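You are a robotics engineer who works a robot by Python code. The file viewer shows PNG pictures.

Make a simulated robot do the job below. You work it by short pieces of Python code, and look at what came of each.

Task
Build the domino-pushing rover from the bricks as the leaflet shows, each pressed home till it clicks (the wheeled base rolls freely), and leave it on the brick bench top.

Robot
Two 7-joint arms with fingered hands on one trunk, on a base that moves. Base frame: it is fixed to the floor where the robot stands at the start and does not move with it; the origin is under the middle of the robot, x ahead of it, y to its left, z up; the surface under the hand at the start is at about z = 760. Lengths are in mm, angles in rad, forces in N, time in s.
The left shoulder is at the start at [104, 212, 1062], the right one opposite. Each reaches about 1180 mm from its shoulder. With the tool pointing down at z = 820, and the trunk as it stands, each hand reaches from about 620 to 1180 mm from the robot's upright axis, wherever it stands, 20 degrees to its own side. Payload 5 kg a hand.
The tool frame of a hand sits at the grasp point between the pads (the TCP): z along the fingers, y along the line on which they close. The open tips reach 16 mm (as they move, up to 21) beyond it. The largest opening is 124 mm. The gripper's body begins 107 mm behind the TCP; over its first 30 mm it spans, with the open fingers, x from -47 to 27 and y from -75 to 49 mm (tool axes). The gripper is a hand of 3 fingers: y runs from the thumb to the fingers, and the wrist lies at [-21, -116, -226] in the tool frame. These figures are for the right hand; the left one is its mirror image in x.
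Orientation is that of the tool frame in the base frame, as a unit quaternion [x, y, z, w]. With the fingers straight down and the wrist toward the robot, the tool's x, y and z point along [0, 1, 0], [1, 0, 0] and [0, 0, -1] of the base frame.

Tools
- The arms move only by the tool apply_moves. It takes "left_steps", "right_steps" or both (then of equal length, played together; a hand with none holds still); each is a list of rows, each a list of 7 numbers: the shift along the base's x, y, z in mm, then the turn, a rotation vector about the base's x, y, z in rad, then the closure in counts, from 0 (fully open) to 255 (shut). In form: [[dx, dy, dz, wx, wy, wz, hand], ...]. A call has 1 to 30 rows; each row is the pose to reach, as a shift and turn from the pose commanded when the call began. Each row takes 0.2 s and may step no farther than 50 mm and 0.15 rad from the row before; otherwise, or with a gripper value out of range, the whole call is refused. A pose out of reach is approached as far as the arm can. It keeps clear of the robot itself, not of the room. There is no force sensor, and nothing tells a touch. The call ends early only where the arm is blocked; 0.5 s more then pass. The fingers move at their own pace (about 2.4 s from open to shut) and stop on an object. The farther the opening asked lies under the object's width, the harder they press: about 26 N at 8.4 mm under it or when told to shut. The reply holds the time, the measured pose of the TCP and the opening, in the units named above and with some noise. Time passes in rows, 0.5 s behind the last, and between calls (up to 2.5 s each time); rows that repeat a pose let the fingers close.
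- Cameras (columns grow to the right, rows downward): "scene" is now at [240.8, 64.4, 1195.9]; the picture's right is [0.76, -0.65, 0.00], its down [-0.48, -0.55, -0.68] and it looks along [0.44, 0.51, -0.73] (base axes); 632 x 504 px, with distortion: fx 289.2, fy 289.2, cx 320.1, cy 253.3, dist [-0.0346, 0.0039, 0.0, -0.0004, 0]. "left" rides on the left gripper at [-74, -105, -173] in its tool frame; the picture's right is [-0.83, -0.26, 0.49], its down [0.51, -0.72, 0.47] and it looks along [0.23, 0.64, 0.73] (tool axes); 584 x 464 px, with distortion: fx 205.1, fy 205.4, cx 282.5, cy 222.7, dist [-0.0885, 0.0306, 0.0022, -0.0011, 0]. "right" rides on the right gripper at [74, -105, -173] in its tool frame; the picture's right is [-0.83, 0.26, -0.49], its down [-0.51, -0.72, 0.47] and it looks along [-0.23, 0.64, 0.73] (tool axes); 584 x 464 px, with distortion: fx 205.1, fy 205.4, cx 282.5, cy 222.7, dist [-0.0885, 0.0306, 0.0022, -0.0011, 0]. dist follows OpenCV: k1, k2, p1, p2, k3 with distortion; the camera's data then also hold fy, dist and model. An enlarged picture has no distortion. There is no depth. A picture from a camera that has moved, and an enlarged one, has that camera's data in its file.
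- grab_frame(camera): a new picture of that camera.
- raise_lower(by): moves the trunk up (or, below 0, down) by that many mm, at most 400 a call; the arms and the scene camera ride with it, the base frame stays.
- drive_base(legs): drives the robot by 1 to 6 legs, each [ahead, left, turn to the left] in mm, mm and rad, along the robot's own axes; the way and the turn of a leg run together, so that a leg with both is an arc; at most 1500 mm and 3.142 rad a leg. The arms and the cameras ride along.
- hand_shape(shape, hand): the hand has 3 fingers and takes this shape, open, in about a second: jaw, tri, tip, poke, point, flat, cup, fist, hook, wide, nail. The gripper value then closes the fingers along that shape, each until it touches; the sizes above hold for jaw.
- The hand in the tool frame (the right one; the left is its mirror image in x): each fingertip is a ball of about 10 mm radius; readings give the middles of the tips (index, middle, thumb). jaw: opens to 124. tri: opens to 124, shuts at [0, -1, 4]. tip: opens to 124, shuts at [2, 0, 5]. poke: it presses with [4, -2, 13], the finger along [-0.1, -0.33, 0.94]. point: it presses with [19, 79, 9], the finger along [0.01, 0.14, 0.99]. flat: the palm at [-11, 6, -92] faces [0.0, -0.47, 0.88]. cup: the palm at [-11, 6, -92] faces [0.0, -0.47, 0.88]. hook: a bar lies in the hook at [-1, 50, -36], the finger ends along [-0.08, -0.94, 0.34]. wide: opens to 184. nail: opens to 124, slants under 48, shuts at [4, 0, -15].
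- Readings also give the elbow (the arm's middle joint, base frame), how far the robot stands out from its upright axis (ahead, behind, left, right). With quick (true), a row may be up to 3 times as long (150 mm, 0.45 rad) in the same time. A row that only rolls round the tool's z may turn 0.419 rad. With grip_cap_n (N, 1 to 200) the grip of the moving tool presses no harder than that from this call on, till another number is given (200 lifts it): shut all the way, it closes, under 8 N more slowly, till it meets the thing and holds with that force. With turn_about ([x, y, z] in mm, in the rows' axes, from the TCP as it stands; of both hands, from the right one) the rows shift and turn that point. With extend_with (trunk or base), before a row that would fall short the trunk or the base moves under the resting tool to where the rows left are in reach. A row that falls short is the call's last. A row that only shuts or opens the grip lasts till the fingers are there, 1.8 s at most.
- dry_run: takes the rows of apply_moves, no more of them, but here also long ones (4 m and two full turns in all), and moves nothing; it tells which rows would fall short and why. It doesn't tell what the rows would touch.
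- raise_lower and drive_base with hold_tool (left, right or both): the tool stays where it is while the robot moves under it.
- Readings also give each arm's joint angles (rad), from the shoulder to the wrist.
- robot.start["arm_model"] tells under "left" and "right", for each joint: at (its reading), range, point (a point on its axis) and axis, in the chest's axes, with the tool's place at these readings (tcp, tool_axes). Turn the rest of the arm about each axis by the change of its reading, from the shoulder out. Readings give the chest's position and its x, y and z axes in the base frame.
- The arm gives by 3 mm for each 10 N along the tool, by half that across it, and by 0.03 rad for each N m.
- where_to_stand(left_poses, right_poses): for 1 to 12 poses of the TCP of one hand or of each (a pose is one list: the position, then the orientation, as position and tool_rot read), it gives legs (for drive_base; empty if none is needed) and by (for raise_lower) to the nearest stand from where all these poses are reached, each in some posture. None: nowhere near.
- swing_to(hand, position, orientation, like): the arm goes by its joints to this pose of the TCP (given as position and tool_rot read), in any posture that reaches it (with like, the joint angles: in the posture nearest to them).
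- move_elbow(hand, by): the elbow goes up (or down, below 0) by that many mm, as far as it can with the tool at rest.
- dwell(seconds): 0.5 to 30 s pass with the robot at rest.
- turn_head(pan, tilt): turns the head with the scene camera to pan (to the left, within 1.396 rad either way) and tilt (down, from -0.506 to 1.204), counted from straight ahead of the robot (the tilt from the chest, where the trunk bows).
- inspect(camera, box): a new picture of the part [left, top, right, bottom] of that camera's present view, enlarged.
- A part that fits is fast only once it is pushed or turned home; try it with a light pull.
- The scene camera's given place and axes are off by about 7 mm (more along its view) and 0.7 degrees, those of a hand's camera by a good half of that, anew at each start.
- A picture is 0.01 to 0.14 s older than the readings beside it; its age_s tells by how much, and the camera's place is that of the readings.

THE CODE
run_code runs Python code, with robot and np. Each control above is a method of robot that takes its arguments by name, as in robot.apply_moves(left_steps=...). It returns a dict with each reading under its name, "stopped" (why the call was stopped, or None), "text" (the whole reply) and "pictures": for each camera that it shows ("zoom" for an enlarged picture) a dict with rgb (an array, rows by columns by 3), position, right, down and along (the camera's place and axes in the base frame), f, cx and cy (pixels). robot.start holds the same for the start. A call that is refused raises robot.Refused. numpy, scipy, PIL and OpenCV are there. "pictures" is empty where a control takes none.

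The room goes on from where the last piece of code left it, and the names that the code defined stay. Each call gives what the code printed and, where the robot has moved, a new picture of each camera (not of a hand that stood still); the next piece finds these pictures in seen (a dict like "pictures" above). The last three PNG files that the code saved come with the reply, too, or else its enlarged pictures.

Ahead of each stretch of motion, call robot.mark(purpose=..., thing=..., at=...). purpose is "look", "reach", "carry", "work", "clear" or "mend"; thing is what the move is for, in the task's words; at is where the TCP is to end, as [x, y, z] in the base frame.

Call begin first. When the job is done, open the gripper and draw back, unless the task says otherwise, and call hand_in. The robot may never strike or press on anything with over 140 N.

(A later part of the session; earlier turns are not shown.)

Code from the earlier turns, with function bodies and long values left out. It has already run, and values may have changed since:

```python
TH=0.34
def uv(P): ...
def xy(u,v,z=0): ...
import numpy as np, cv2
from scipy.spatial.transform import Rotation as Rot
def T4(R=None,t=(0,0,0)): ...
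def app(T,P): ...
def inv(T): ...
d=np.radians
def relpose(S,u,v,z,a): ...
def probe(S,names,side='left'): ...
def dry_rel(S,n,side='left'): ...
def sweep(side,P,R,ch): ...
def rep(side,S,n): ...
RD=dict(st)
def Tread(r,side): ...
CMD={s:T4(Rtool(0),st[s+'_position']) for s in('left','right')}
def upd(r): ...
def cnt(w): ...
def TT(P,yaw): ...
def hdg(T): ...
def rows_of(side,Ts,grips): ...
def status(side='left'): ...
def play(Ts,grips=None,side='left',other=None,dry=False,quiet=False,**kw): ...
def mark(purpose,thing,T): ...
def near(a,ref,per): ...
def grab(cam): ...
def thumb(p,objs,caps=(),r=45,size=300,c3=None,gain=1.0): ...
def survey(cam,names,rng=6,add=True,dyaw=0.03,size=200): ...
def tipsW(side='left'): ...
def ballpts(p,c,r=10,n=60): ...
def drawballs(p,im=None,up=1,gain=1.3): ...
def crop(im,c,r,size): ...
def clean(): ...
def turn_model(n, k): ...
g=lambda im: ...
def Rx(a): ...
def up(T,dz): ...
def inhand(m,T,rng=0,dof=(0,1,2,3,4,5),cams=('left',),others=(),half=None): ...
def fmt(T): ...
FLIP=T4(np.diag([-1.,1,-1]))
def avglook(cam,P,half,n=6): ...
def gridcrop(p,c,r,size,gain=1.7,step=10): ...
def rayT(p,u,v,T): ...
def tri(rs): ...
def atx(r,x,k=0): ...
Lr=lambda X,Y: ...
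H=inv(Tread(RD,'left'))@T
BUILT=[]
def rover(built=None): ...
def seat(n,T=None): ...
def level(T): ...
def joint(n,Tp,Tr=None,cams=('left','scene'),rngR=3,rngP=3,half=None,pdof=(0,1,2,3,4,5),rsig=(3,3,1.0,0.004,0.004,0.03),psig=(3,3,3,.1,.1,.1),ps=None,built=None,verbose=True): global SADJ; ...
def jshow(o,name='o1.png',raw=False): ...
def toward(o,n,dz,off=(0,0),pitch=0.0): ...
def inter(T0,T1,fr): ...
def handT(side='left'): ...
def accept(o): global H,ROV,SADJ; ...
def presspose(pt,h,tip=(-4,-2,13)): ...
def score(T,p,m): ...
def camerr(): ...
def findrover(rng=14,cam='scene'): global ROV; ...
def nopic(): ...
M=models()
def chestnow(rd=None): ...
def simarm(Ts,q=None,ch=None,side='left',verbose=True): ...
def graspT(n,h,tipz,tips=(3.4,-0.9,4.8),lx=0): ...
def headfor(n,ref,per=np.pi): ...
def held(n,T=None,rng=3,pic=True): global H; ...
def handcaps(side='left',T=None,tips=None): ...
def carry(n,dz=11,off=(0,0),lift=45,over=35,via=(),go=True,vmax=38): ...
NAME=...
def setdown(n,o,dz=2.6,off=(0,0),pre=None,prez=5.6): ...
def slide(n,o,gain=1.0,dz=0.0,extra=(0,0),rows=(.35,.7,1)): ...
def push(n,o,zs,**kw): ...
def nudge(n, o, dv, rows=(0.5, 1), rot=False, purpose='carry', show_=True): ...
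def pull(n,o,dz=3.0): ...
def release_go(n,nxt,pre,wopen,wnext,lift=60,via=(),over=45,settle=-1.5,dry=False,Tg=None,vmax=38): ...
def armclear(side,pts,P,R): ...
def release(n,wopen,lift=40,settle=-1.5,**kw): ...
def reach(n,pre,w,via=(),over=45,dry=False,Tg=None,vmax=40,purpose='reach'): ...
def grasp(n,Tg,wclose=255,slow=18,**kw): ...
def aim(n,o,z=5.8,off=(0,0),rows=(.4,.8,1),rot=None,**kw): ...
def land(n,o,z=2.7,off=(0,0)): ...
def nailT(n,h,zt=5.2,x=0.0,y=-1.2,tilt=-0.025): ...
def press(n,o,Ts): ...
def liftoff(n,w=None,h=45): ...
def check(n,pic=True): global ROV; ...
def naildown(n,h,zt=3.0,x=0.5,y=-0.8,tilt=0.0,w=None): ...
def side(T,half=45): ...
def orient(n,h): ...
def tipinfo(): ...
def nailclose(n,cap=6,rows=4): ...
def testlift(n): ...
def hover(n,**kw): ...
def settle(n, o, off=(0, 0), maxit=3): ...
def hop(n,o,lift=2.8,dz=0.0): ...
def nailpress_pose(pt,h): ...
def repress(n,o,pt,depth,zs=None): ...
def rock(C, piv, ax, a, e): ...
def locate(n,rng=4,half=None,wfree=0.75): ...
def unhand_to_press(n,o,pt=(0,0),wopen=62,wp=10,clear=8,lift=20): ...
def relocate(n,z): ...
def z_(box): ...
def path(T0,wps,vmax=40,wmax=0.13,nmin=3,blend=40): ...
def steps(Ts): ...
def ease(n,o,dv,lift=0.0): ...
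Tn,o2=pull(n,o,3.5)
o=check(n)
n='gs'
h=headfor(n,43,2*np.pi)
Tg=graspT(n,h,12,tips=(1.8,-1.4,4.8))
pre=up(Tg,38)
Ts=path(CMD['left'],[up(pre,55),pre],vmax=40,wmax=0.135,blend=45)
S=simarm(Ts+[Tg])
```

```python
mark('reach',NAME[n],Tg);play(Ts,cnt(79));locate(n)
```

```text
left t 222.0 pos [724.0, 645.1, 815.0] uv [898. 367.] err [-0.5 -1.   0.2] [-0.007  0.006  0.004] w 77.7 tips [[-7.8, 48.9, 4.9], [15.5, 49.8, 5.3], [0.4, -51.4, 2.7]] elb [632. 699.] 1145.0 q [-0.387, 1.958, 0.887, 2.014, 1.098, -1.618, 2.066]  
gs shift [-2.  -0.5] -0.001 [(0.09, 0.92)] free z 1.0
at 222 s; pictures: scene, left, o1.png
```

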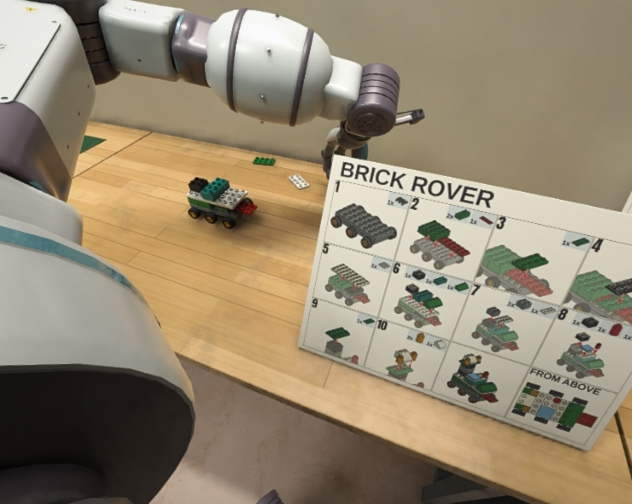

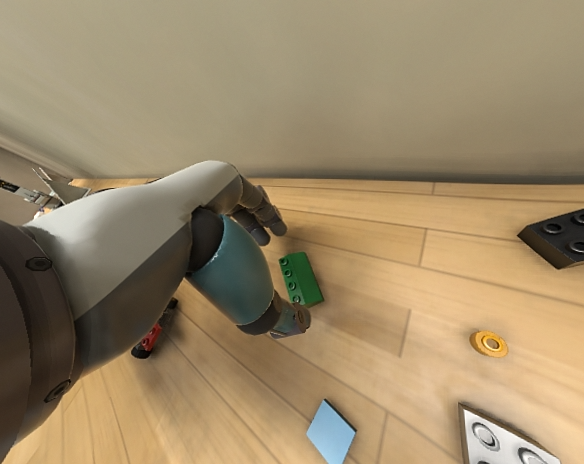

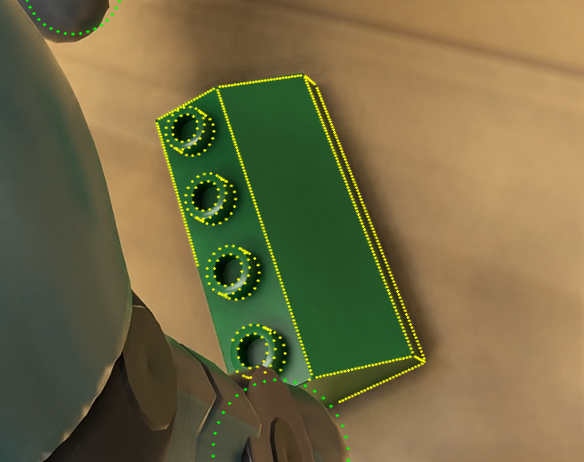

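```python
h=headfor(n,43,2*np.pi);Tg=graspT(n,h,12.3,tips=(1.8,-1.2,4.8));T=grasp(n,Tg);camerr();print(np.round(app(inv(H),np.array(RD['left_fingertips'])),1))
```

```text
left t 224.5 pos [720.6, 642.5, 777.3] uv [894. 365.] err [-1.9 -2.8  0.2] [-0.005  0.003  0.006] w 58.4 tips [[-9.5, 37.9, 4.9], [15.7, 38.6, 5.0], [0.1, -40.4, 4.5]] elb [636. 693.] 1133.3 q [-0.471, 1.96, 0.89, 2.012, 1.045, -1.58, 2.11]  
gs world [720.25 642.59 760.28] rv [ 0.0021 -0.0116 -0.4885] in hand [-1.22 -1.41 16.36] rv [-0.01   -0.0117  0.0148] [(0.03, 0.89)]
cam-based err [-2.6  -0.86 -0.47]
[[  7.8  39.5  11. ]
 [-17.4  39.9  11.2]
 [ -0.6 -38.9  12.3]]
at 224 s; pictures: scene, left, o1.png
```

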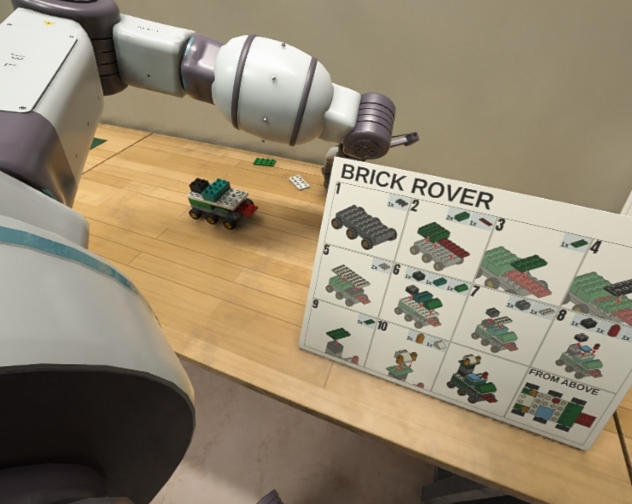

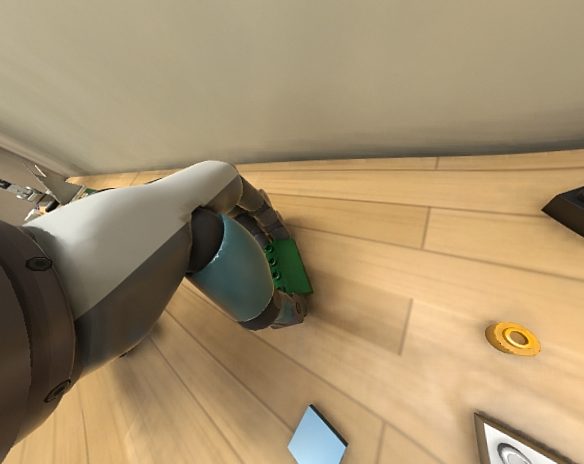

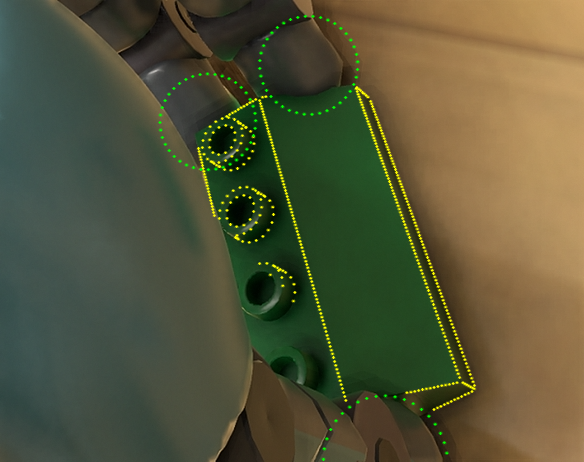

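```python
o=hover(n,lift=80,over=28,dz=8,vmax=36);jshow(o)
```

```text
sim: end elbow [310. 858.] 902 lowest elbow over bench 937 leaflet clear 82 err 0.0 q [-0.21  1.    1.16  2.35  1.03 -1.49  0.67]
left t 227.6 pos [506.4, 798.6, 841.3] uv [744. 584.] err [-1.3 -1.1 -2. ] [ 0.     0.008 -0.001] w 54.7 tips [[-8.1, 38.5, 4.9], [15.3, 38.0, 5.2], [0.1, -39.0, 5.0]] elb [310. 856.] 896.3 q [-0.199, 0.991, 1.159, 2.349, 1.028, -1.504, 0.66]  
gs off seat [-1.14 -2.95  8.41] rv [-0.0151  0.0009 -0.0034] sd [0.1  0.17 0.18]
  rover moved [-1.    0.07 -0.39] [ 0.0013  0.0028 -0.0008] sa [-0.9  0.6  1.6] [('lR', 674, 0.93, 0.09), ('lP', 311, 0.96, 0.06), ('sR', 2348, 0.97, 0.16), ('sP', 385, 0.88, 0.21)]
in hand [-1.51 -0.98 15.82] rv [-0.0041 -0.0134  0.0183]
at 228 s; pictures: scene, left, o1.png
```

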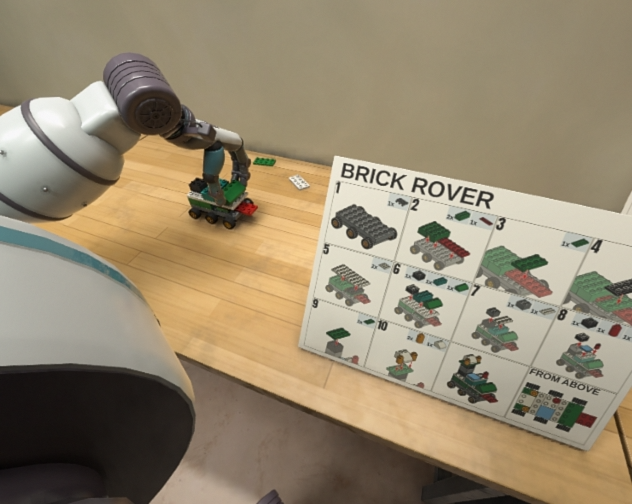

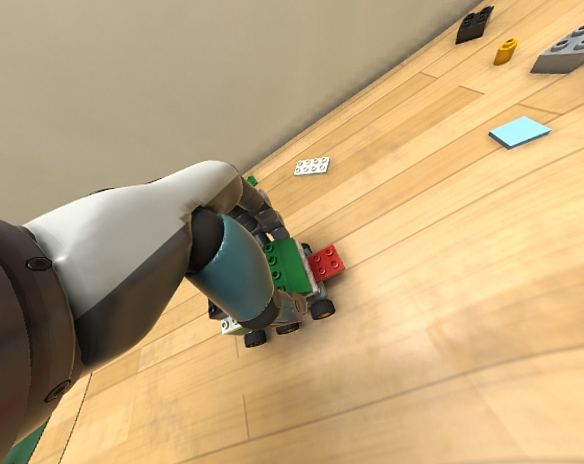

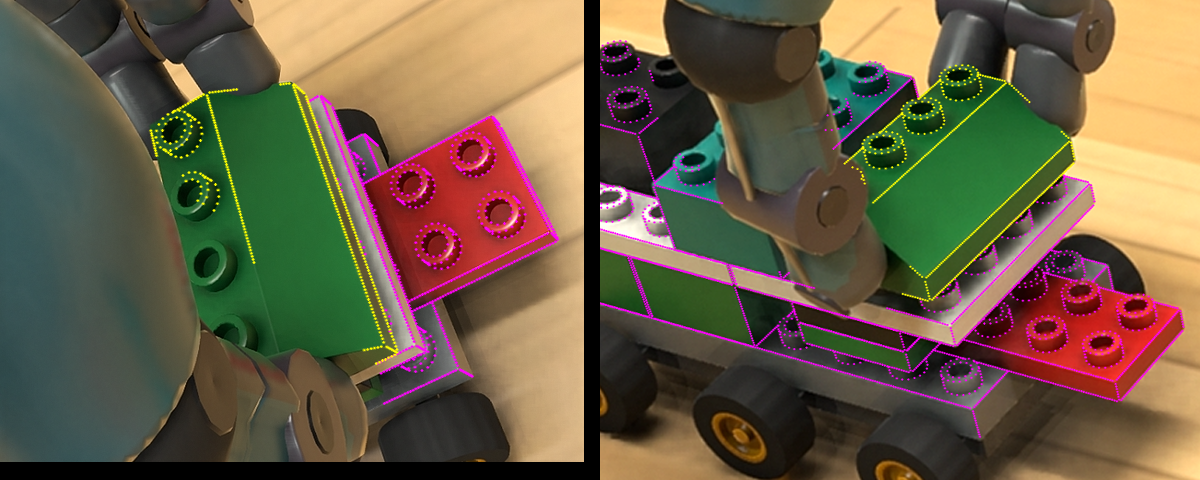

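```python
o=settle(n,o)
```

```text
left t 228.5 pos [510.6, 799.2, 839.7] uv [748. 583.] err [ 0.  -0.5 -1.2] [0.005 0.003 0.006] w 54.7 tips [[-8.1, 38.5, 4.9], [15.3, 38.0, 5.2], [0.1, -39.0, 5.0]] elb [312. 855.] 893.4 q [-0.194, 0.991, 1.145, 2.353, 1.005, -1.489, 0.675]  
gs off seat [0.84 1.77 6.78] rv [ 0.0023 -0.0003  0.0061] sd [0.1  0.19 0.18]
  rover moved [ 0.92  0.67 -0.79] [ 0.0012  0.0009 -0.0006] sa [-0.  -0.1  0.8] [('lR', 702, 0.97, 0.09), ('lP', 369, 0.97, 0.06), ('sR', 2324, 0.96, 0.16), ('sP', 387, 0.84, 0.18)]
{'cmd': array([ 1.14,  2.95, -2.61]), 'act': array([ 1.98,  4.72, -1.63]), 'dread': array([-0.24,  1.42,  0.81]), 'rot': True}
left t 229.5 pos [509.2, 798.9, 838.4] uv [746. 583.] err [ 0.6 -1.  -1.5] [0.005 0.003 0.006] w 54.7 tips [[-8.1, 38.5, 4.9], [15.3, 38.0, 5.2], [0.1, -39.0, 5.0]] elb [307. 858.] 893.7 q [-0.195, 0.986, 1.147, 2.356, 1.004, -1.489, 0.672]  
gs off seat [ 0.49 -0.04  5.71] rv [ 0.0028 -0.0018  0.0064] sd [0.1  0.18 0.18]
  rover moved [-0.16 -0.1  -0.55] [ 0.001   0.0009 -0.0002] sa [-0.2 -0.   0.2] [('lR', 683, 0.95, 0.1), ('lP', 358, 0.97, 0.06), ('sR', 2286, 0.96, 0.16), ('sP', 393, 0.87, 0.2)]
{'cmd': array([-0.84, -1.77, -0.98]), 'act': array([-0.35, -1.82, -1.07]), 'dread': array([ 0.69,  0.35, -0.32]), 'rot': False}
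left t 230.4 pos [508.9, 800.0, 836.2] uv [747. 584.] err [ 0.4 -0.4 -0.7] [0.007 0.005 0.003] w 54.7 tips [[-8.1, 38.5, 4.9], [15.2, 38.5, 4.5], [0.1, -39.0, 5.0]] elb [307. 856.] 891.4 q [-0.195, 0.981, 1.143, 2.356, 1.0, -1.485, 0.67]  
gs off seat [0.01 0.02 3.63] rv [ 0.0008 -0.0049  0.0033] sd [0.1  0.17 0.18]
  rover moved [-0.9  -0.    0.67] [ 0.0013  0.0008 -0.0009] sa [-0.2  0.9  1. ] [('lR', 682, 0.96, 0.09), ('lP', 347, 0.98, 0.06), ('sR', 2206, 0.97, 0.16), ('sP', 392, 0.87, 0.16)]
{'cmd': array([-0.49,  0.04, -3.01]), 'act': array([-0.47,  0.06, -2.08]), 'land': True}
at 230 s; pictures: scene, left, o1.png
```

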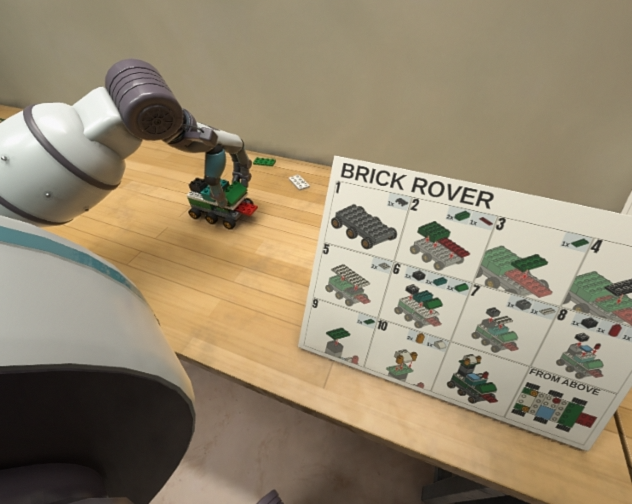

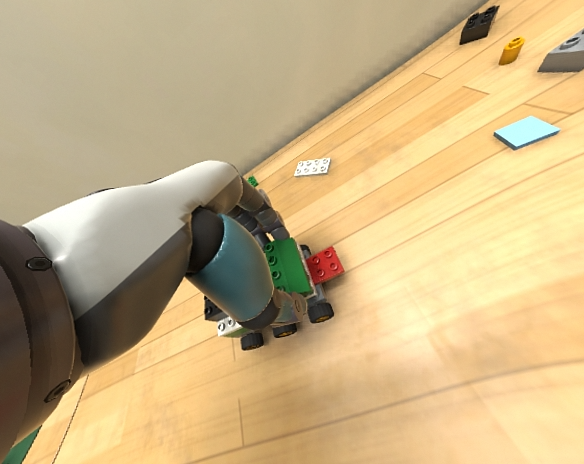

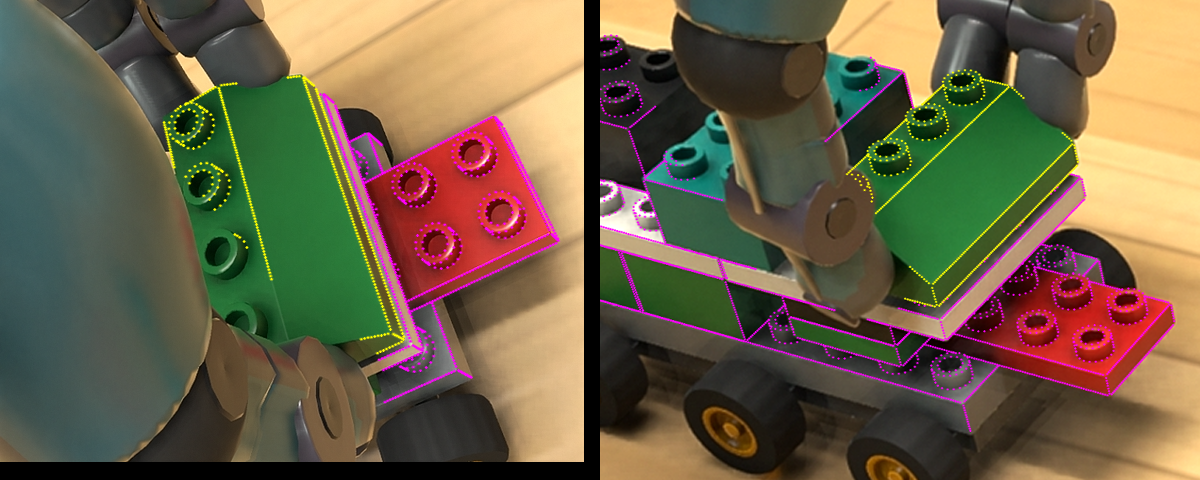

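```python
o=push(n,o,(-2,-5,-9,-13,-16,-17.5));tipinfo()
```

```text
left t 232.0 pos [508.9, 799.1, 831.8] uv [746. 584.] err [ 0.4 -1.3 12.4] [ 0.006 -0.002  0.003] w 55.8 tips [[-8.5, 36.7, 5.1], [14.7, 37.7, 4.0], [0.6, -40.5, 2.9]] elb [305. 855.] 890.9 q [-0.197, 0.976, 1.126, 2.353, 0.984, -1.468, 0.668]  
gs off seat [-0.07  0.06  0.01] rv [-0.0022 -0.0005  0.003 ] sd [0.1  0.17 0.17]
  rover moved [1.94 0.67 0.41] [0.0018 0.0008 0.0001] sa [ 1.  -0.4  1.2] [('lR', 693, 0.95, 0.09), ('lP', 388, 0.96, 0.06), ('sR', 2053, 0.96, 0.17), ('sP', 409, 0.88, 0.12)]
cam-based err [ 0.13 -1.16 13.51]
in hand [-1.23 -1.29 14.63] rv [ 0.0072 -0.0157  0.0221]
index, thumb on part [[6.6, 38.1, 9.7], [-0.8, -39.3, 11.5]]
at 232 s; pictures: scene, left, o1.png
```

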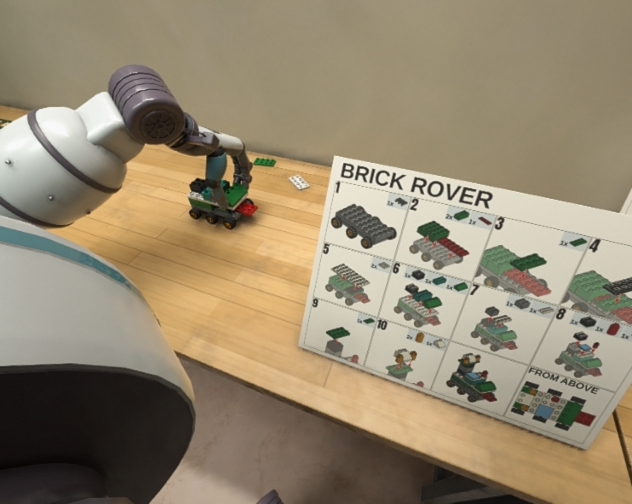

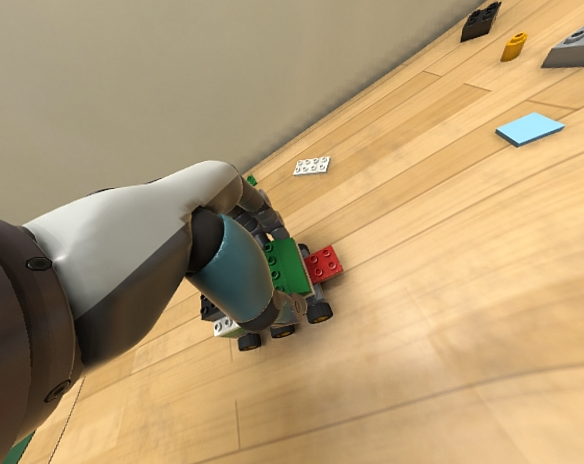

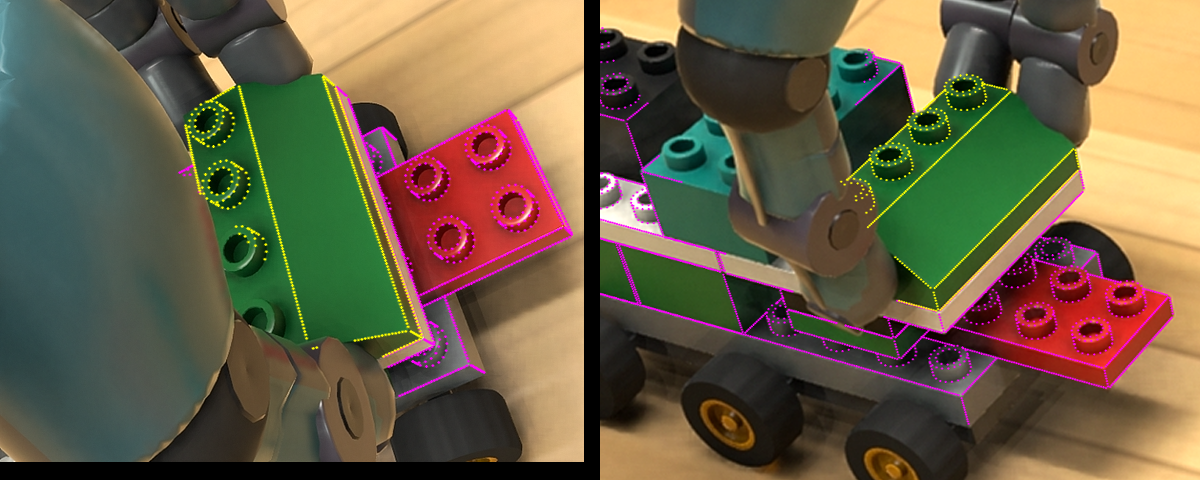

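```python
Tn,o2=pull(n,o,3.5)
if abs(o2['E'][2,3])<0.4:
    release(n,76,lift=45,settle=-2.5);o=check(n);BUILT.append(n)
    n='grey';h=headfor(n,-84,np.pi/2);print(np.degrees(h-TH))
    Tg=graspT(n,h,14,tips=(3.2,-1.2,4.8));pre=up(Tg,38)
    via=TT(xy(835,380,880),d(-62)+TH)
    Ts=path(CMD['left'],[via,up(pre,45),pre],vmax=40,wmax=0.135,blend=45);steps(Ts);S=simarm(Ts+[Tg])
    for s,T_ in list(zip(S,Ts+[Tg]))[::2]:print(np.round(uv(T_[:3,3])),round(T_[2,3]),np.round(s[0],2),np.round(uv(s[1][3])),round(s[1][3][2]),round(s[2],1),round(s[3]))
    play(Ts+[Tg],dry=True)
```

```text
left t 233.1 pos [506.5, 800.1, 834.4] uv [744. 585.] err [-2.  -0.3 -1.5] [0.005 0.006 0.006] w 54.7 tips [[-8.5, 36.7, 5.1], [15.1, 38.5, 4.7], [-0.4, -39.7, 3.1]] elb [306. 853.] 888.8 q [-0.192, 0.976, 1.138, 2.356, 0.997, -1.484, 0.667]  
gs off seat [-0.07  0.12  0.02] rv [-0.0027 -0.0014  0.002 ] sd [0.1  0.17 0.17]
  rover moved [-0.81 -2.54 -1.87] [ 0.0025 -0.0155 -0.0016] sa [-0.7 -0.4  0.9] [('lR', 688, 0.95, 0.09), ('lP', 382, 0.97, 0.07), ('sR', 2137, 0.96, 0.16), ('sP', 394, 0.88, 0.13)]
rover lifted by 0.6
rover moved [-0.1 -0.6  0. ] 0.0022 [(0.16, 0.95)]
gs off seat [-0.    0.07  0.17] rv [ 0.0045 -0.     -0.    ] sd [0.08 0.11 0.14]
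  rover moved [-0.04 -0.06 -0.03] [0.0001 0.0004 0.0006] sa [0.2 0.3 2.5] [('lR', 903, 0.94, 0.08), ('lP', 539, 0.97, 0.06), ('sR', 2508, 0.96, 0.17), ('sP', 562, 0.95, 0.14)]
-83.85297829934974
max step 39.2 0.132 rows 16
sim: end elbow [643. 683.] 1140 lowest elbow over bench 914 leaflet clear 77 err 0.0 q [-0.45  1.99  0.86  1.89  1.97 -0.65 -0.49]
[749. 578.] 878 [-0.18  1.03  1.22  2.34  1.1  -1.54  0.64] [329. 857.] 906 0.0 160
[768. 534.] 879 [-0.16  1.11  1.16  2.3   1.2  -1.43  0.5 ] [362. 857.] 925 0.0 143
[790. 483.] 879 [-0.14  1.22  1.08  2.23  1.33 -1.3   0.31] [404. 853.] 956 0.0 128
[812. 433.] 880 [-0.13  1.36  1.    2.14  1.49 -1.18  0.09] [452. 843.] 997 0.0 119
[831. 379.] 879 [-0.14  1.52  0.92  2.04  1.68 -1.05 -0.14] [503. 820.] 1049 0.0 112
[835. 305.] 873 [-0.2   1.71  0.87  1.99  1.82 -0.92 -0.27] [557. 780.] 1105 0.0 85
[836. 227.] 865 [-0.29  1.9   0.88  1.93  1.96 -0.81 -0.4 ] [610. 721.] 1149 0.0 80
[836. 195.] 826 [-0.38  1.98  0.88  1.9   1.99 -0.73 -0.47] [635. 690.] 1152 0.0 88
[836. 195.] 779 [-0.45  1.99  0.86  1.89  1.97 -0.65 -0.49] [643. 683.] 1140 0.0 105
17 rows: every row is in reach
left fingertips at the last pose, as now bent (base frame): [[736.0, 415.0, 773.0], [758.0, 427.0, 773.0], [702.0, 507.0, 775.0]]
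at 235 s; pictures: scene, left, o1.png
```

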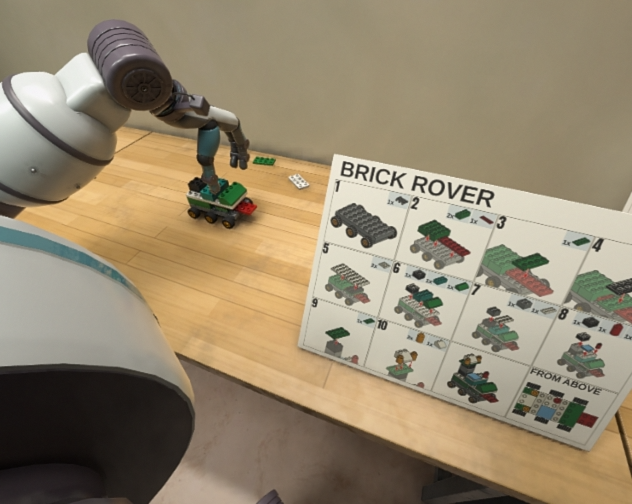

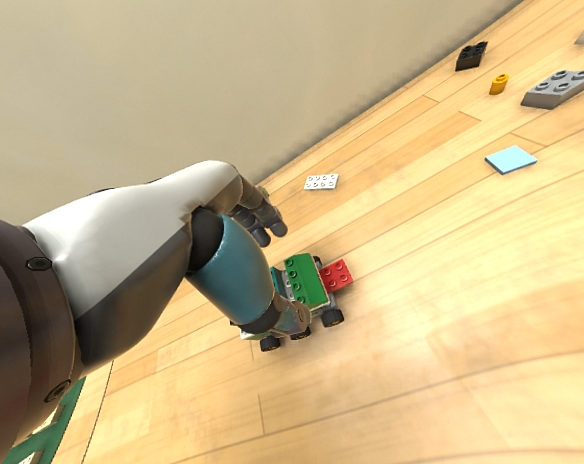

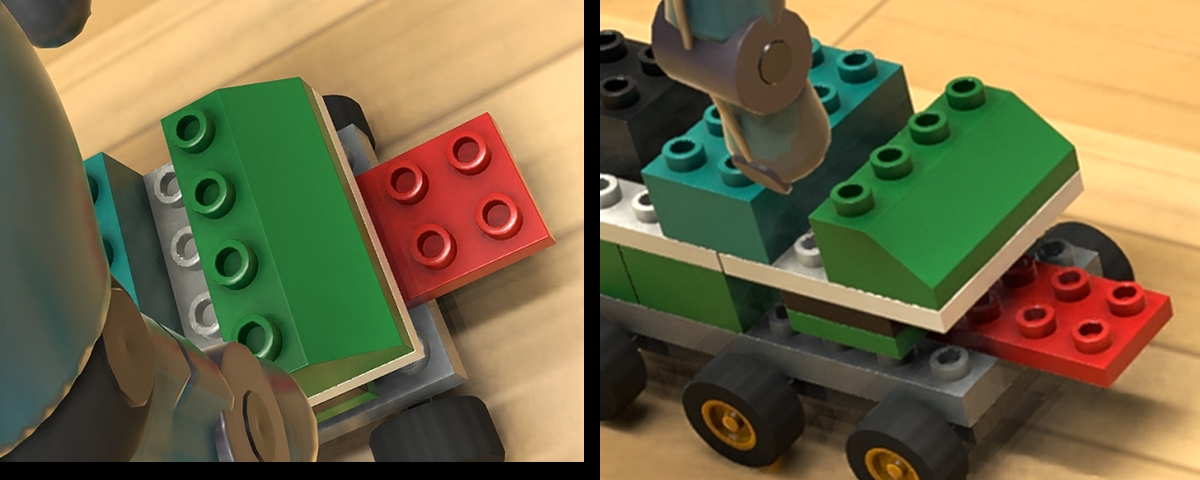

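```python
orient(n,h);mark('reach',NAME[n],Tg);play(Ts,cnt(48));locate(n)
```

```text
left t 238.5 pos [722.4, 461.7, 813.7] uv [835. 194.] err [-0.7 -1.  -3.1] [ 0.005 -0.005  0.004] w 48.2 tips [[-9.7, 33.7, 5.1], [15.6, 33.7, 4.6], [-0.3, -35.4, 3.2]] elb [637. 690.] 1146.3 q [-0.421, 1.979, 0.899, 1.901, 1.962, -0.71, -0.457]  
grey shift [-0.5 -0.4] -0.001 [(0.09, 0.97)] free z 0.8
at 238 s; pictures: scene, left, o1.png
```

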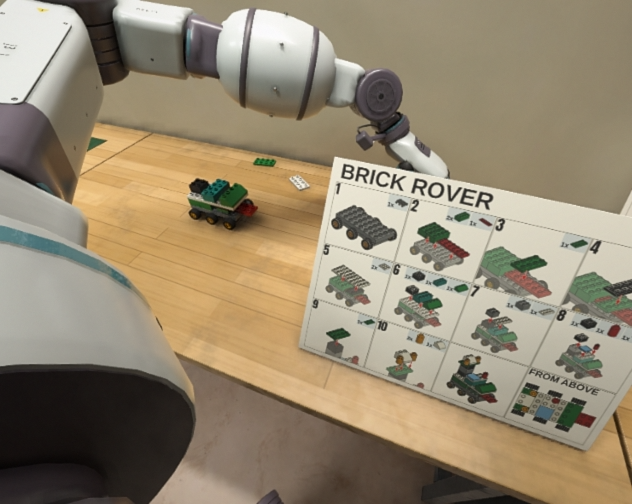

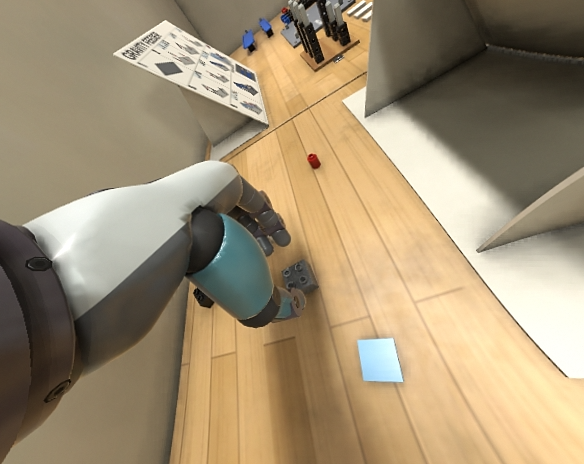

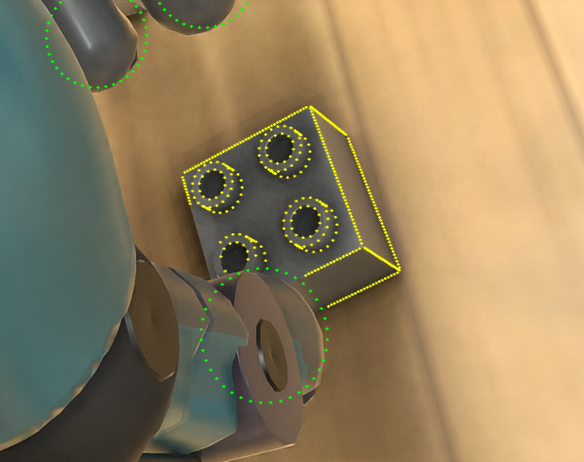

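```python
h=headfor(n,-84,np.pi/2);Tg=graspT(n,h,14.5,tips=(3.2,-1.2,4.8));T=grasp(n,Tg);camerr();print(np.round(app(inv(H),np.array(RD['left_fingertips'])),1))
hov=seat(n)@T4(None,(0,0,8))@inv(H);C=CMD['left']
via=TT(xy(832,390,880),d(-62)+TH)
Ts=path(C,[up(C,70),via,up(hov,28),hov],vmax=40,wmax=0.135,blend=45);Ts=Ts[:-1]+inter(Ts[-2],Ts[-1],[.7,1]);steps(Ts);S=simarm(Ts)
for T_ in Ts[::2]:print(np.round(uv((T_@H)[:3,3])),round((T_@H)[2,3]),end='; ')
```

```text
left t 241.3 pos [724.9, 460.2, 776.3] uv [837. 192.] err [ 2.4 -2.1 -3. ] [ 0.005 -0.005 -0.002] w 25.5 tips [[-7.1, 22.1, 4.7], [14.7, 21.0, 5.4], [0.1, -24.6, 3.7]] elb [646. 679.] 1138.3 q [-0.476, 1.997, 0.88, 1.888, 1.953, -0.648, -0.485]  
grey world [725.52 462.87 759.42] rv [ 0.0073 -0.0047 -2.6835] in hand [ 3.04 -1.48 17.35] rv [-0.0082 -0.0016 -0.0148] [(0.1, 0.97)]
cam-based err [ 0.82 -2.19 -2.55]
[[ 10.5  23.5  12.4]
 [-11.3  22.8  11.8]
 [  2.6 -23.   13.8]]
max step 37.7 0.127 rows 19
sim: end elbow [279. 849.] 871 lowest elbow over bench 903 leaflet clear 76 err 0.0 q [-0.17  0.9   1.29  2.21  1.14 -1.52  0.37]
[838. 197.] 772; [838. 209.] 828; [836. 278.] 845; [835. 353.] 856; [824. 426.] 864; [803. 496.] 867; [781. 567.] 870; [760. 637.] 873; [747. 680.] 855; [747. 680.] 846;
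at 241 s; pictures: scene, left, o1.png
```

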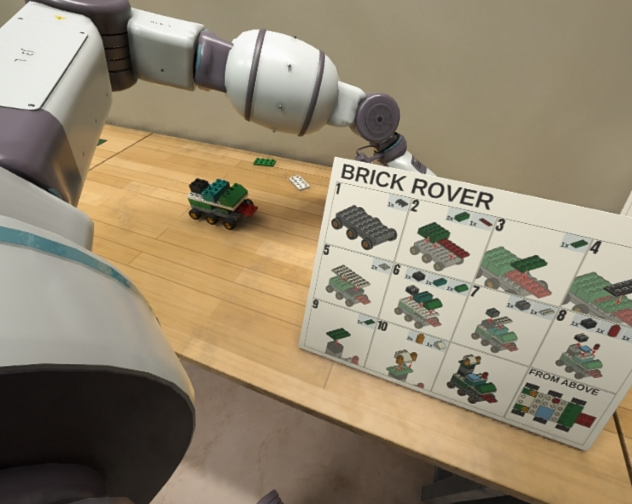

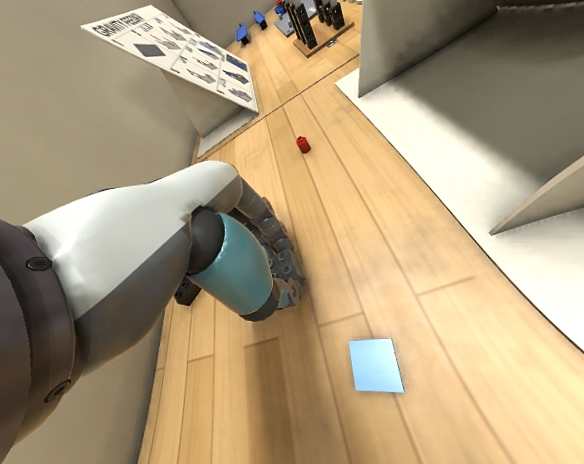

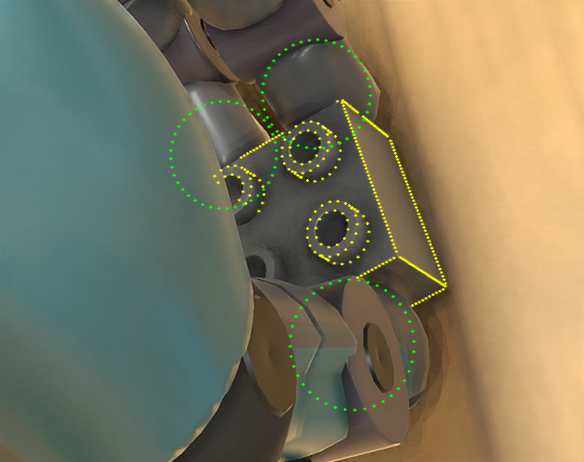

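```python
mark('carry',NAME[n],hov);play(Ts);o=joint(n,handT()@H,rngR=4);accept(o);jshow(o);print(fmt(H@FLIP))
```

```text
left t 245.5 pos [479.0, 887.5, 862.0] uv [748. 677.] err [-0.6 -0.1 -1.8] [0.001 0.002 0.003] w 25.2 tips [[-7.1, 22.1, 4.7], [14.7, 21.0, 5.4], [0.1, -24.6, 3.7]] elb [279. 846.] 869.8 q [-0.173, 0.902, 1.306, 2.21, 1.138, -1.517, 0.379]  
grey off seat [-1.58 -1.81  9.58] rv [-0.0118  0.0082  0.0063] sd [0.11 0.19 0.19]
  rover moved [ 0.64  0.36 -1.07] [0.0024 0.0012 0.0011] sa [ 0.7 -0.2  1.3] [('lR', 1353, 0.97, 0.09), ('lP', 227, 0.99, 0.04), ('sR', 3223, 0.95, 0.17), ('sP', 275, 0.89, 0.14)]
[ 2.71 -2.65 15.97] rv [ 0.0003  0.0046 -0.0184]
at 246 s; pictures: scene, left, o1.png
```

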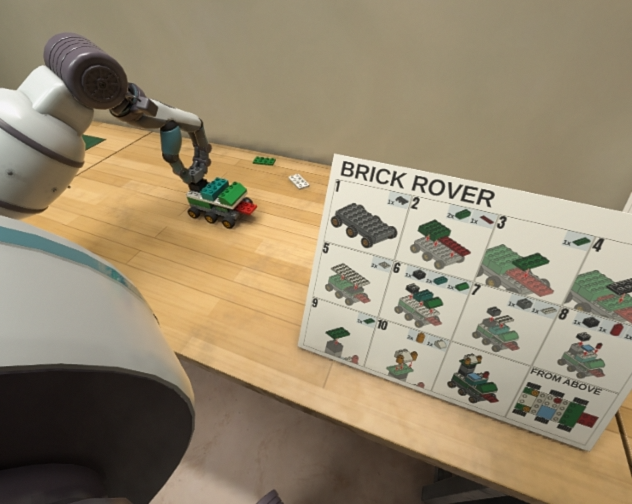

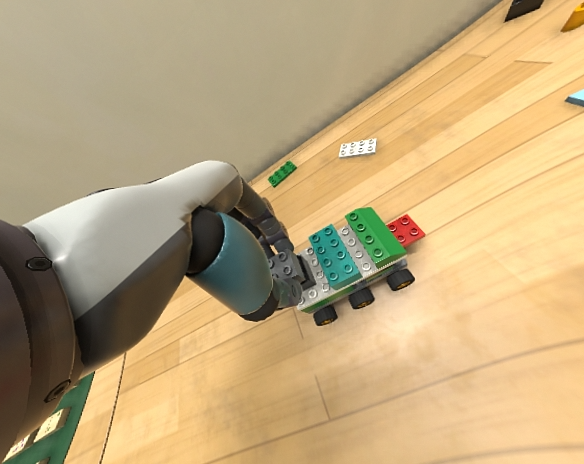

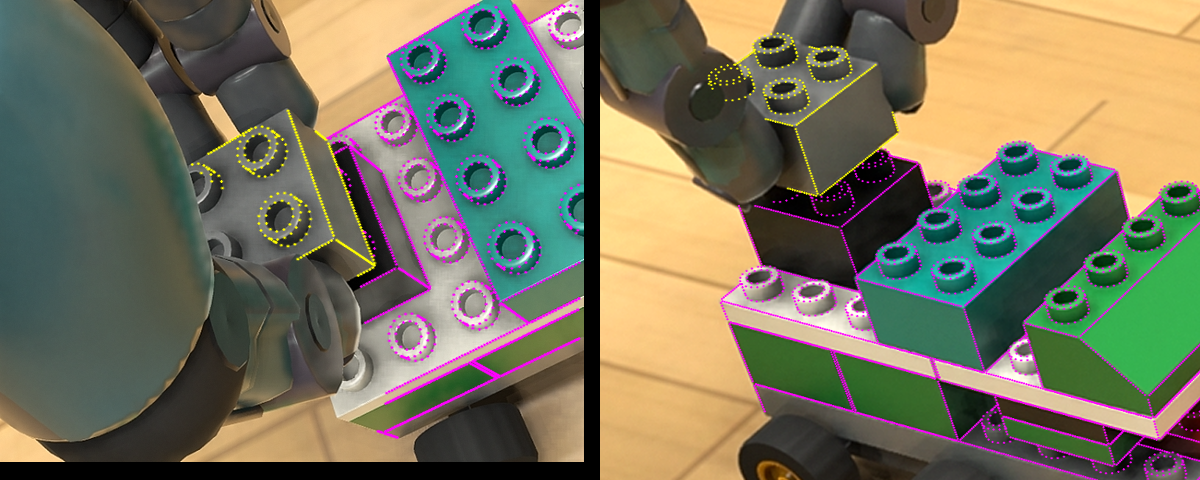

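```python
def settle(n,o,off=(0,0),maxit=4,tol=(1.0,1.5)):
    for it in range(maxit):
        E=o['E'];rv=np.abs(Rot.from_matrix(E[:3,:3]).as_rotvec())
        if M[n]['kind']=='round':rv=rv[:2]/3
        if abs(E[0,3])<tol[0] and abs(E[1,3])<tol[1] and 4.5<E[2,3]<7.2 and rv.max()<0.022 and (len(rv)<3 or rv[2]<0.014):break
        if E[2,3]<4.5 and np.abs(E[:2,3]).max()<0.45:jshow(o);return o
        if min(x[2] for x in o['q'])<0.7 or np.abs(E[:2,3]).max()>7:print('CHECK FIT');jshow(o);return o
        o=aim(n,o,z=5.9,off=off,show_=False,rot=True if len(rv)==3 and rv[2]>=0.012 else (False if rv.max()<0.018 else None))
    else:
        jshow(o);return o
    return land(n,o)
o=settle(n,o)
```

```text
left t 246.3 pos [480.5, 886.8, 858.4] uv [749. 676.] err [-1.3  0.1 -1.7] [0.001 0.002 0.003] w 25.2 tips [[-7.1, 22.1, 4.7], [14.7, 21.0, 5.4], [0.1, -24.6, 3.7]] elb [281. 848.] 869.6 q [-0.173, 0.902, 1.297, 2.21, 1.133, -1.51, 0.382]  
grey off seat [ 0.06 -0.35  6.07] rv [-0.0114  0.0069  0.0055] sd [0.11 0.19 0.19]
  rover moved [-0.05 -0.12 -0.48] [ 0.0011  0.0011 -0.0002] sa [ 0.6 -0.2  0.8] [('lR', 1338, 0.98, 0.09), ('lP', 229, 0.97, 0.06), ('sR', 3189, 0.96, 0.17), ('sP', 279, 0.9, 0.15)]
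{'cmd': array([ 1.58,  1.81, -3.68]), 'act': array([ 1.64,  1.46, -3.52]), 'dread': array([-0.45, -0.6 ,  0.08]), 'rot': False}
left t 247.2 pos [481.0, 886.2, 855.7] uv [749. 675.] err [-1.1 -0.6 -1.1] [0.001 0.002 0.003] w 25.2 tips [[-8.6, 20.5, 4.9], [14.7, 21.0, 5.4], [0.1, -24.6, 3.7]] elb [280. 848.] 867.9 q [-0.173, 0.899, 1.29, 2.21, 1.127, -1.503, 0.38]  
grey off seat [-0.08  0.16  3.24] rv [-0.0077  0.0065  0.0022] sd [0.11 0.19 0.19]
  rover moved [-0.   -1.02  0.38] [0.0014 0.0013 0.0007] sa [-0.5  0.3  1. ] [('lR', 1317, 0.98, 0.09), ('lP', 216, 0.99, 0.06), ('sR', 3157, 0.95, 0.17), ('sP', 270, 0.9, 0.14)]
{'cmd': array([-0.06,  0.35, -3.37]), 'act': array([-0.14,  0.51, -2.83]), 'land': True}
at 247 s; pictures: scene, left, o1.png
```

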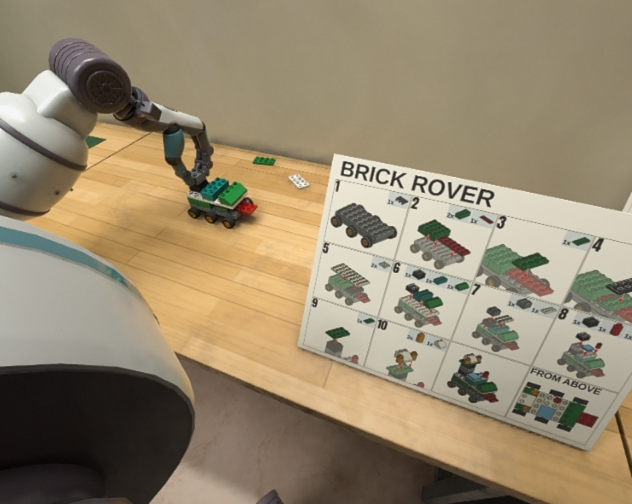

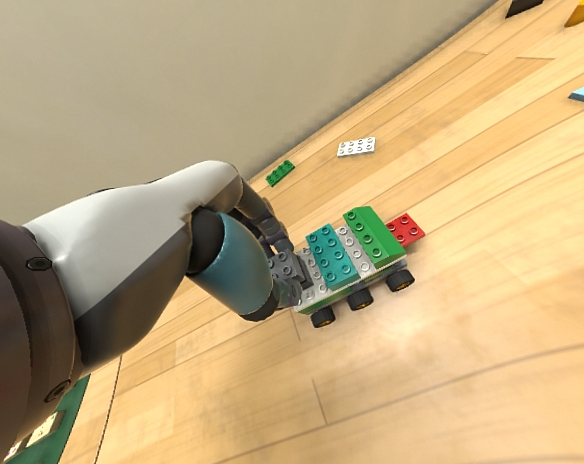

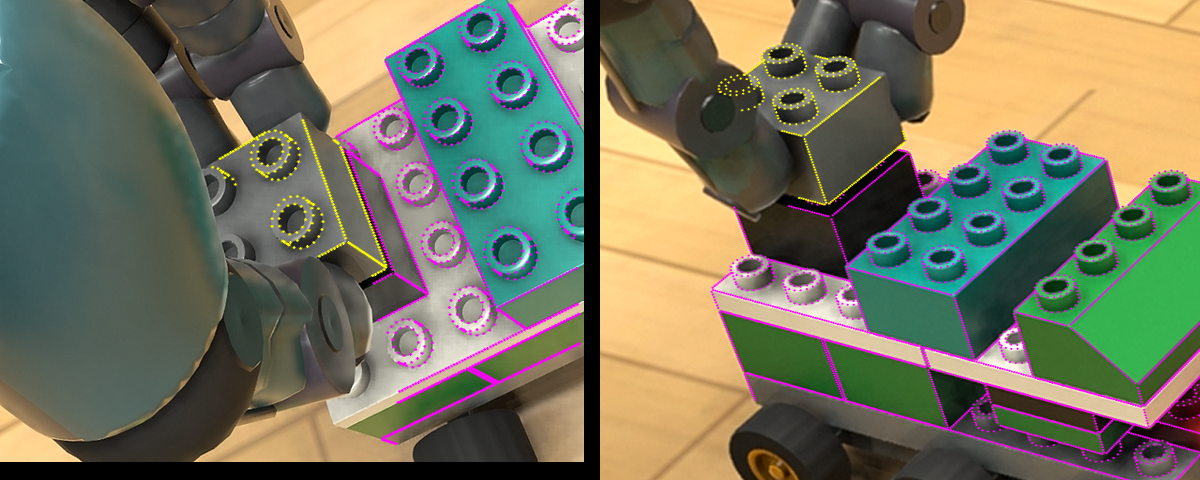

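```python
o=push(n,o,(-2,-5,-8,-11,-13));tipinfo()
if abs(o['E'][2,3])<0.35:
    Tn,o2=pull(n,o,3.5);jshow(o2,raw=True)
```

```text
left t 248.5 pos [481.4, 885.8, 852.5] uv [749. 675.] err [-0.7 -1.   8.7] [ 0.006 -0.005  0.   ] w 25.5 tips [[-8.6, 20.5, 4.9], [14.7, 19.9, 3.8], [0.1, -24.6, 3.7]] elb [277. 845.] 865.8 q [-0.173, 0.892, 1.278, 2.21, 1.119, -1.489, 0.377]  
grey off seat [-0.    0.01 -0.11] rv [-0.      0.001   0.0043] sd [0.19 0.24 0.21]
  rover moved [ 0.82  1.98 -0.33] [ 0.0028  0.0012 -0.0008] sa [1.1 0.4 1. ] [('lR', 1276, 0.98, 0.1), ('lP', 172, 0.97, 0.07), ('sR', 3150, 0.96, 0.17), ('sP', 217, 0.88, 0.13)]
cam-based err [0.05 0.41 8.16]
in hand [ 2.65 -2.89 15.03] rv [-0.0036 -0.0036 -0.0191]
index, thumb on part [[11.7, 23.2, 10.0], [2.2, -21.7, 11.4]]
left t 249.7 pos [481.4, 886.0, 854.1] uv [749. 675.] err [-0.7 -0.8 -1.6] [ 0.001 -0.001  0.006] w 24.7 tips [[-8.6, 20.5, 4.9], [14.7, 21.2, 5.0], [0.1, -24.6, 3.7]] elb [275. 849.] 868.6 q [-0.171, 0.897, 1.286, 2.21, 1.126, -1.503, 0.379]  
grey off seat [-0.08  0.21 -0.26] rv [0.0013 0.0008 0.0038] sd [0.2  0.23 0.21]
  rover moved [-2.41 -0.78 -0.37] [-0.0004  0.016   0.007 ] sa [0.5 0.6 1.8] [('lR', 1298, 0.99, 0.1), ('lP', 149, 0.96, 0.07), ('sR', 3142, 0.96, 0.17), ('sP', 219, 0.89, 0.13)]
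rover lifted by 2.1
at 250 s; pictures: scene, o1.png
```

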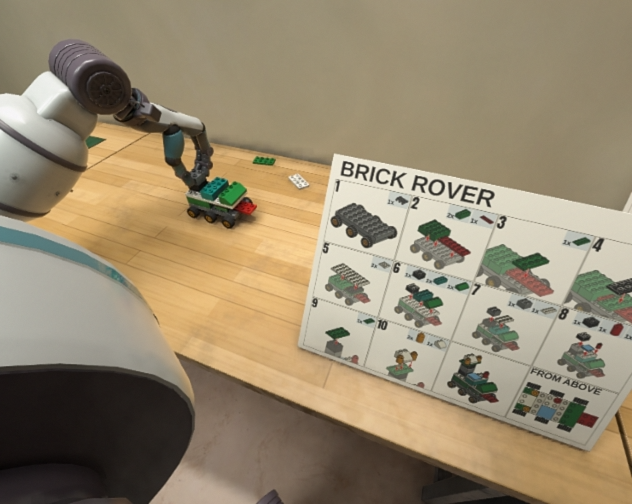

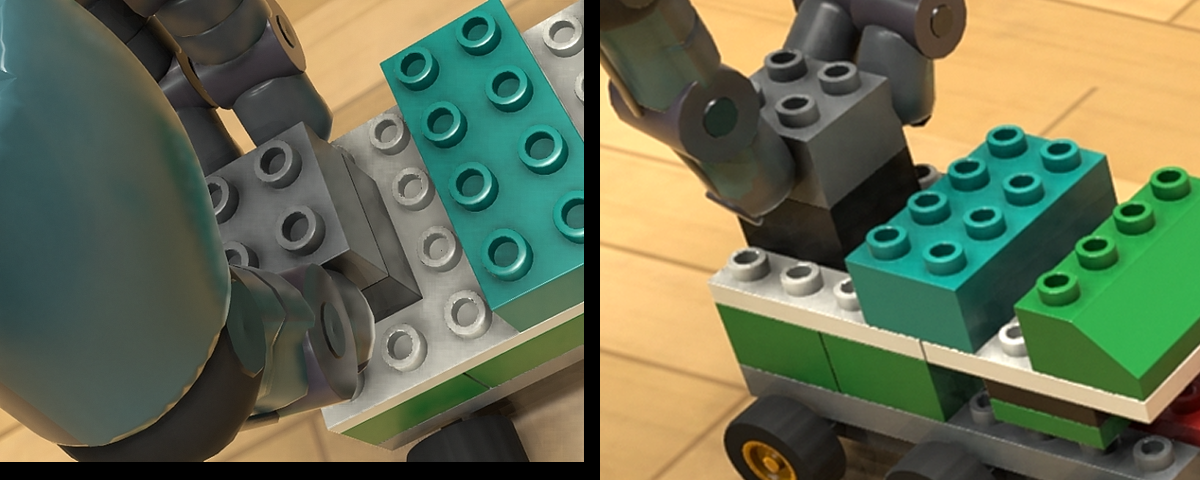

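```python
release(n,50,lift=42,settle=-2.8);o=check(n);BUILT.append(n)
n='wp';h=headfor(n,51);print(np.degrees(h-TH))
Tg=nailT(n,h,2.6,x=0.3,y=-0.6,tilt=0);pre=up(Tg,36)
Ts=path(CMD['left'],[up(pre,75),pre],vmax=40,wmax=0.135,blend=50);steps(Ts);S=simarm(Ts+[Tg])
for s,T_ in list(zip(S,Ts+[Tg]))[::2]:print(np.round(uv(T_[:3,3])),round(T_[2,3]),np.round(s[0],2),np.round(uv(s[1][3])),round(s[1][3][2]),round(s[2],1),round(s[3]))
play(Ts+[Tg],dry=True)
```

```text
rover moved [-1.2 -0.2  0. ] 0.0041 [(0.15, 0.96)]
grey off seat [-0.12  0.18 -0.19] rv [ 0.0033  0.0027 -0.001 ] sd [0.13 0.16 0.18]
  rover moved [-0.01  0.01 -0.03] [ 0.0014  0.0009 -0.0001] sa [-0.2  1.7  0.3] [('lR', 1476, 0.98, 0.09), ('lP', 256, 0.98, 0.06), ('sR', 3198, 0.96, 0.17), ('sP', 339, 0.96, 0.11)]
51.286858302865404
max step 35.1 0.132 rows 11
sim: end elbow [576. 766.] 1096 lowest elbow over bench 925 leaflet clear 174 err 0.0 q [-0.38  1.75  0.82  1.91  0.97 -1.55  1.96]
[757. 669.] 894 [-0.15  0.96  1.33  2.2   1.15 -1.57  0.44] [305. 853.] 885 0.0 250
[802. 627.] 889 [-0.15  1.11  1.2   2.2   1.   -1.6   0.82] [362. 857.] 925 0.0 200
[854. 580.] 883 [-0.16  1.33  1.05  2.14  0.92 -1.67  1.24] [441. 846.] 990 0.0 189
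[905. 532.] 877 [-0.2   1.59  0.93  2.01  0.97 -1.71  1.64] [524. 808.] 1070 0.0 190
[932. 507.] 837 [-0.28  1.73  0.88  1.92  1.02 -1.67  1.87] [566. 773.] 1103 0.0 180
[932. 507.] 799 [-0.33  1.74  0.84  1.92  0.99 -1.61  1.91] [570. 771.] 1098 0.0 175
12 rows: every row is in reach
left fingertips at the last pose, as now bent (base frame): [[729.0, 819.0, 757.0], [707.0, 826.0, 757.0], [698.0, 755.0, 759.0]]
at 251 s; pictures: scene, left, o1.png
```

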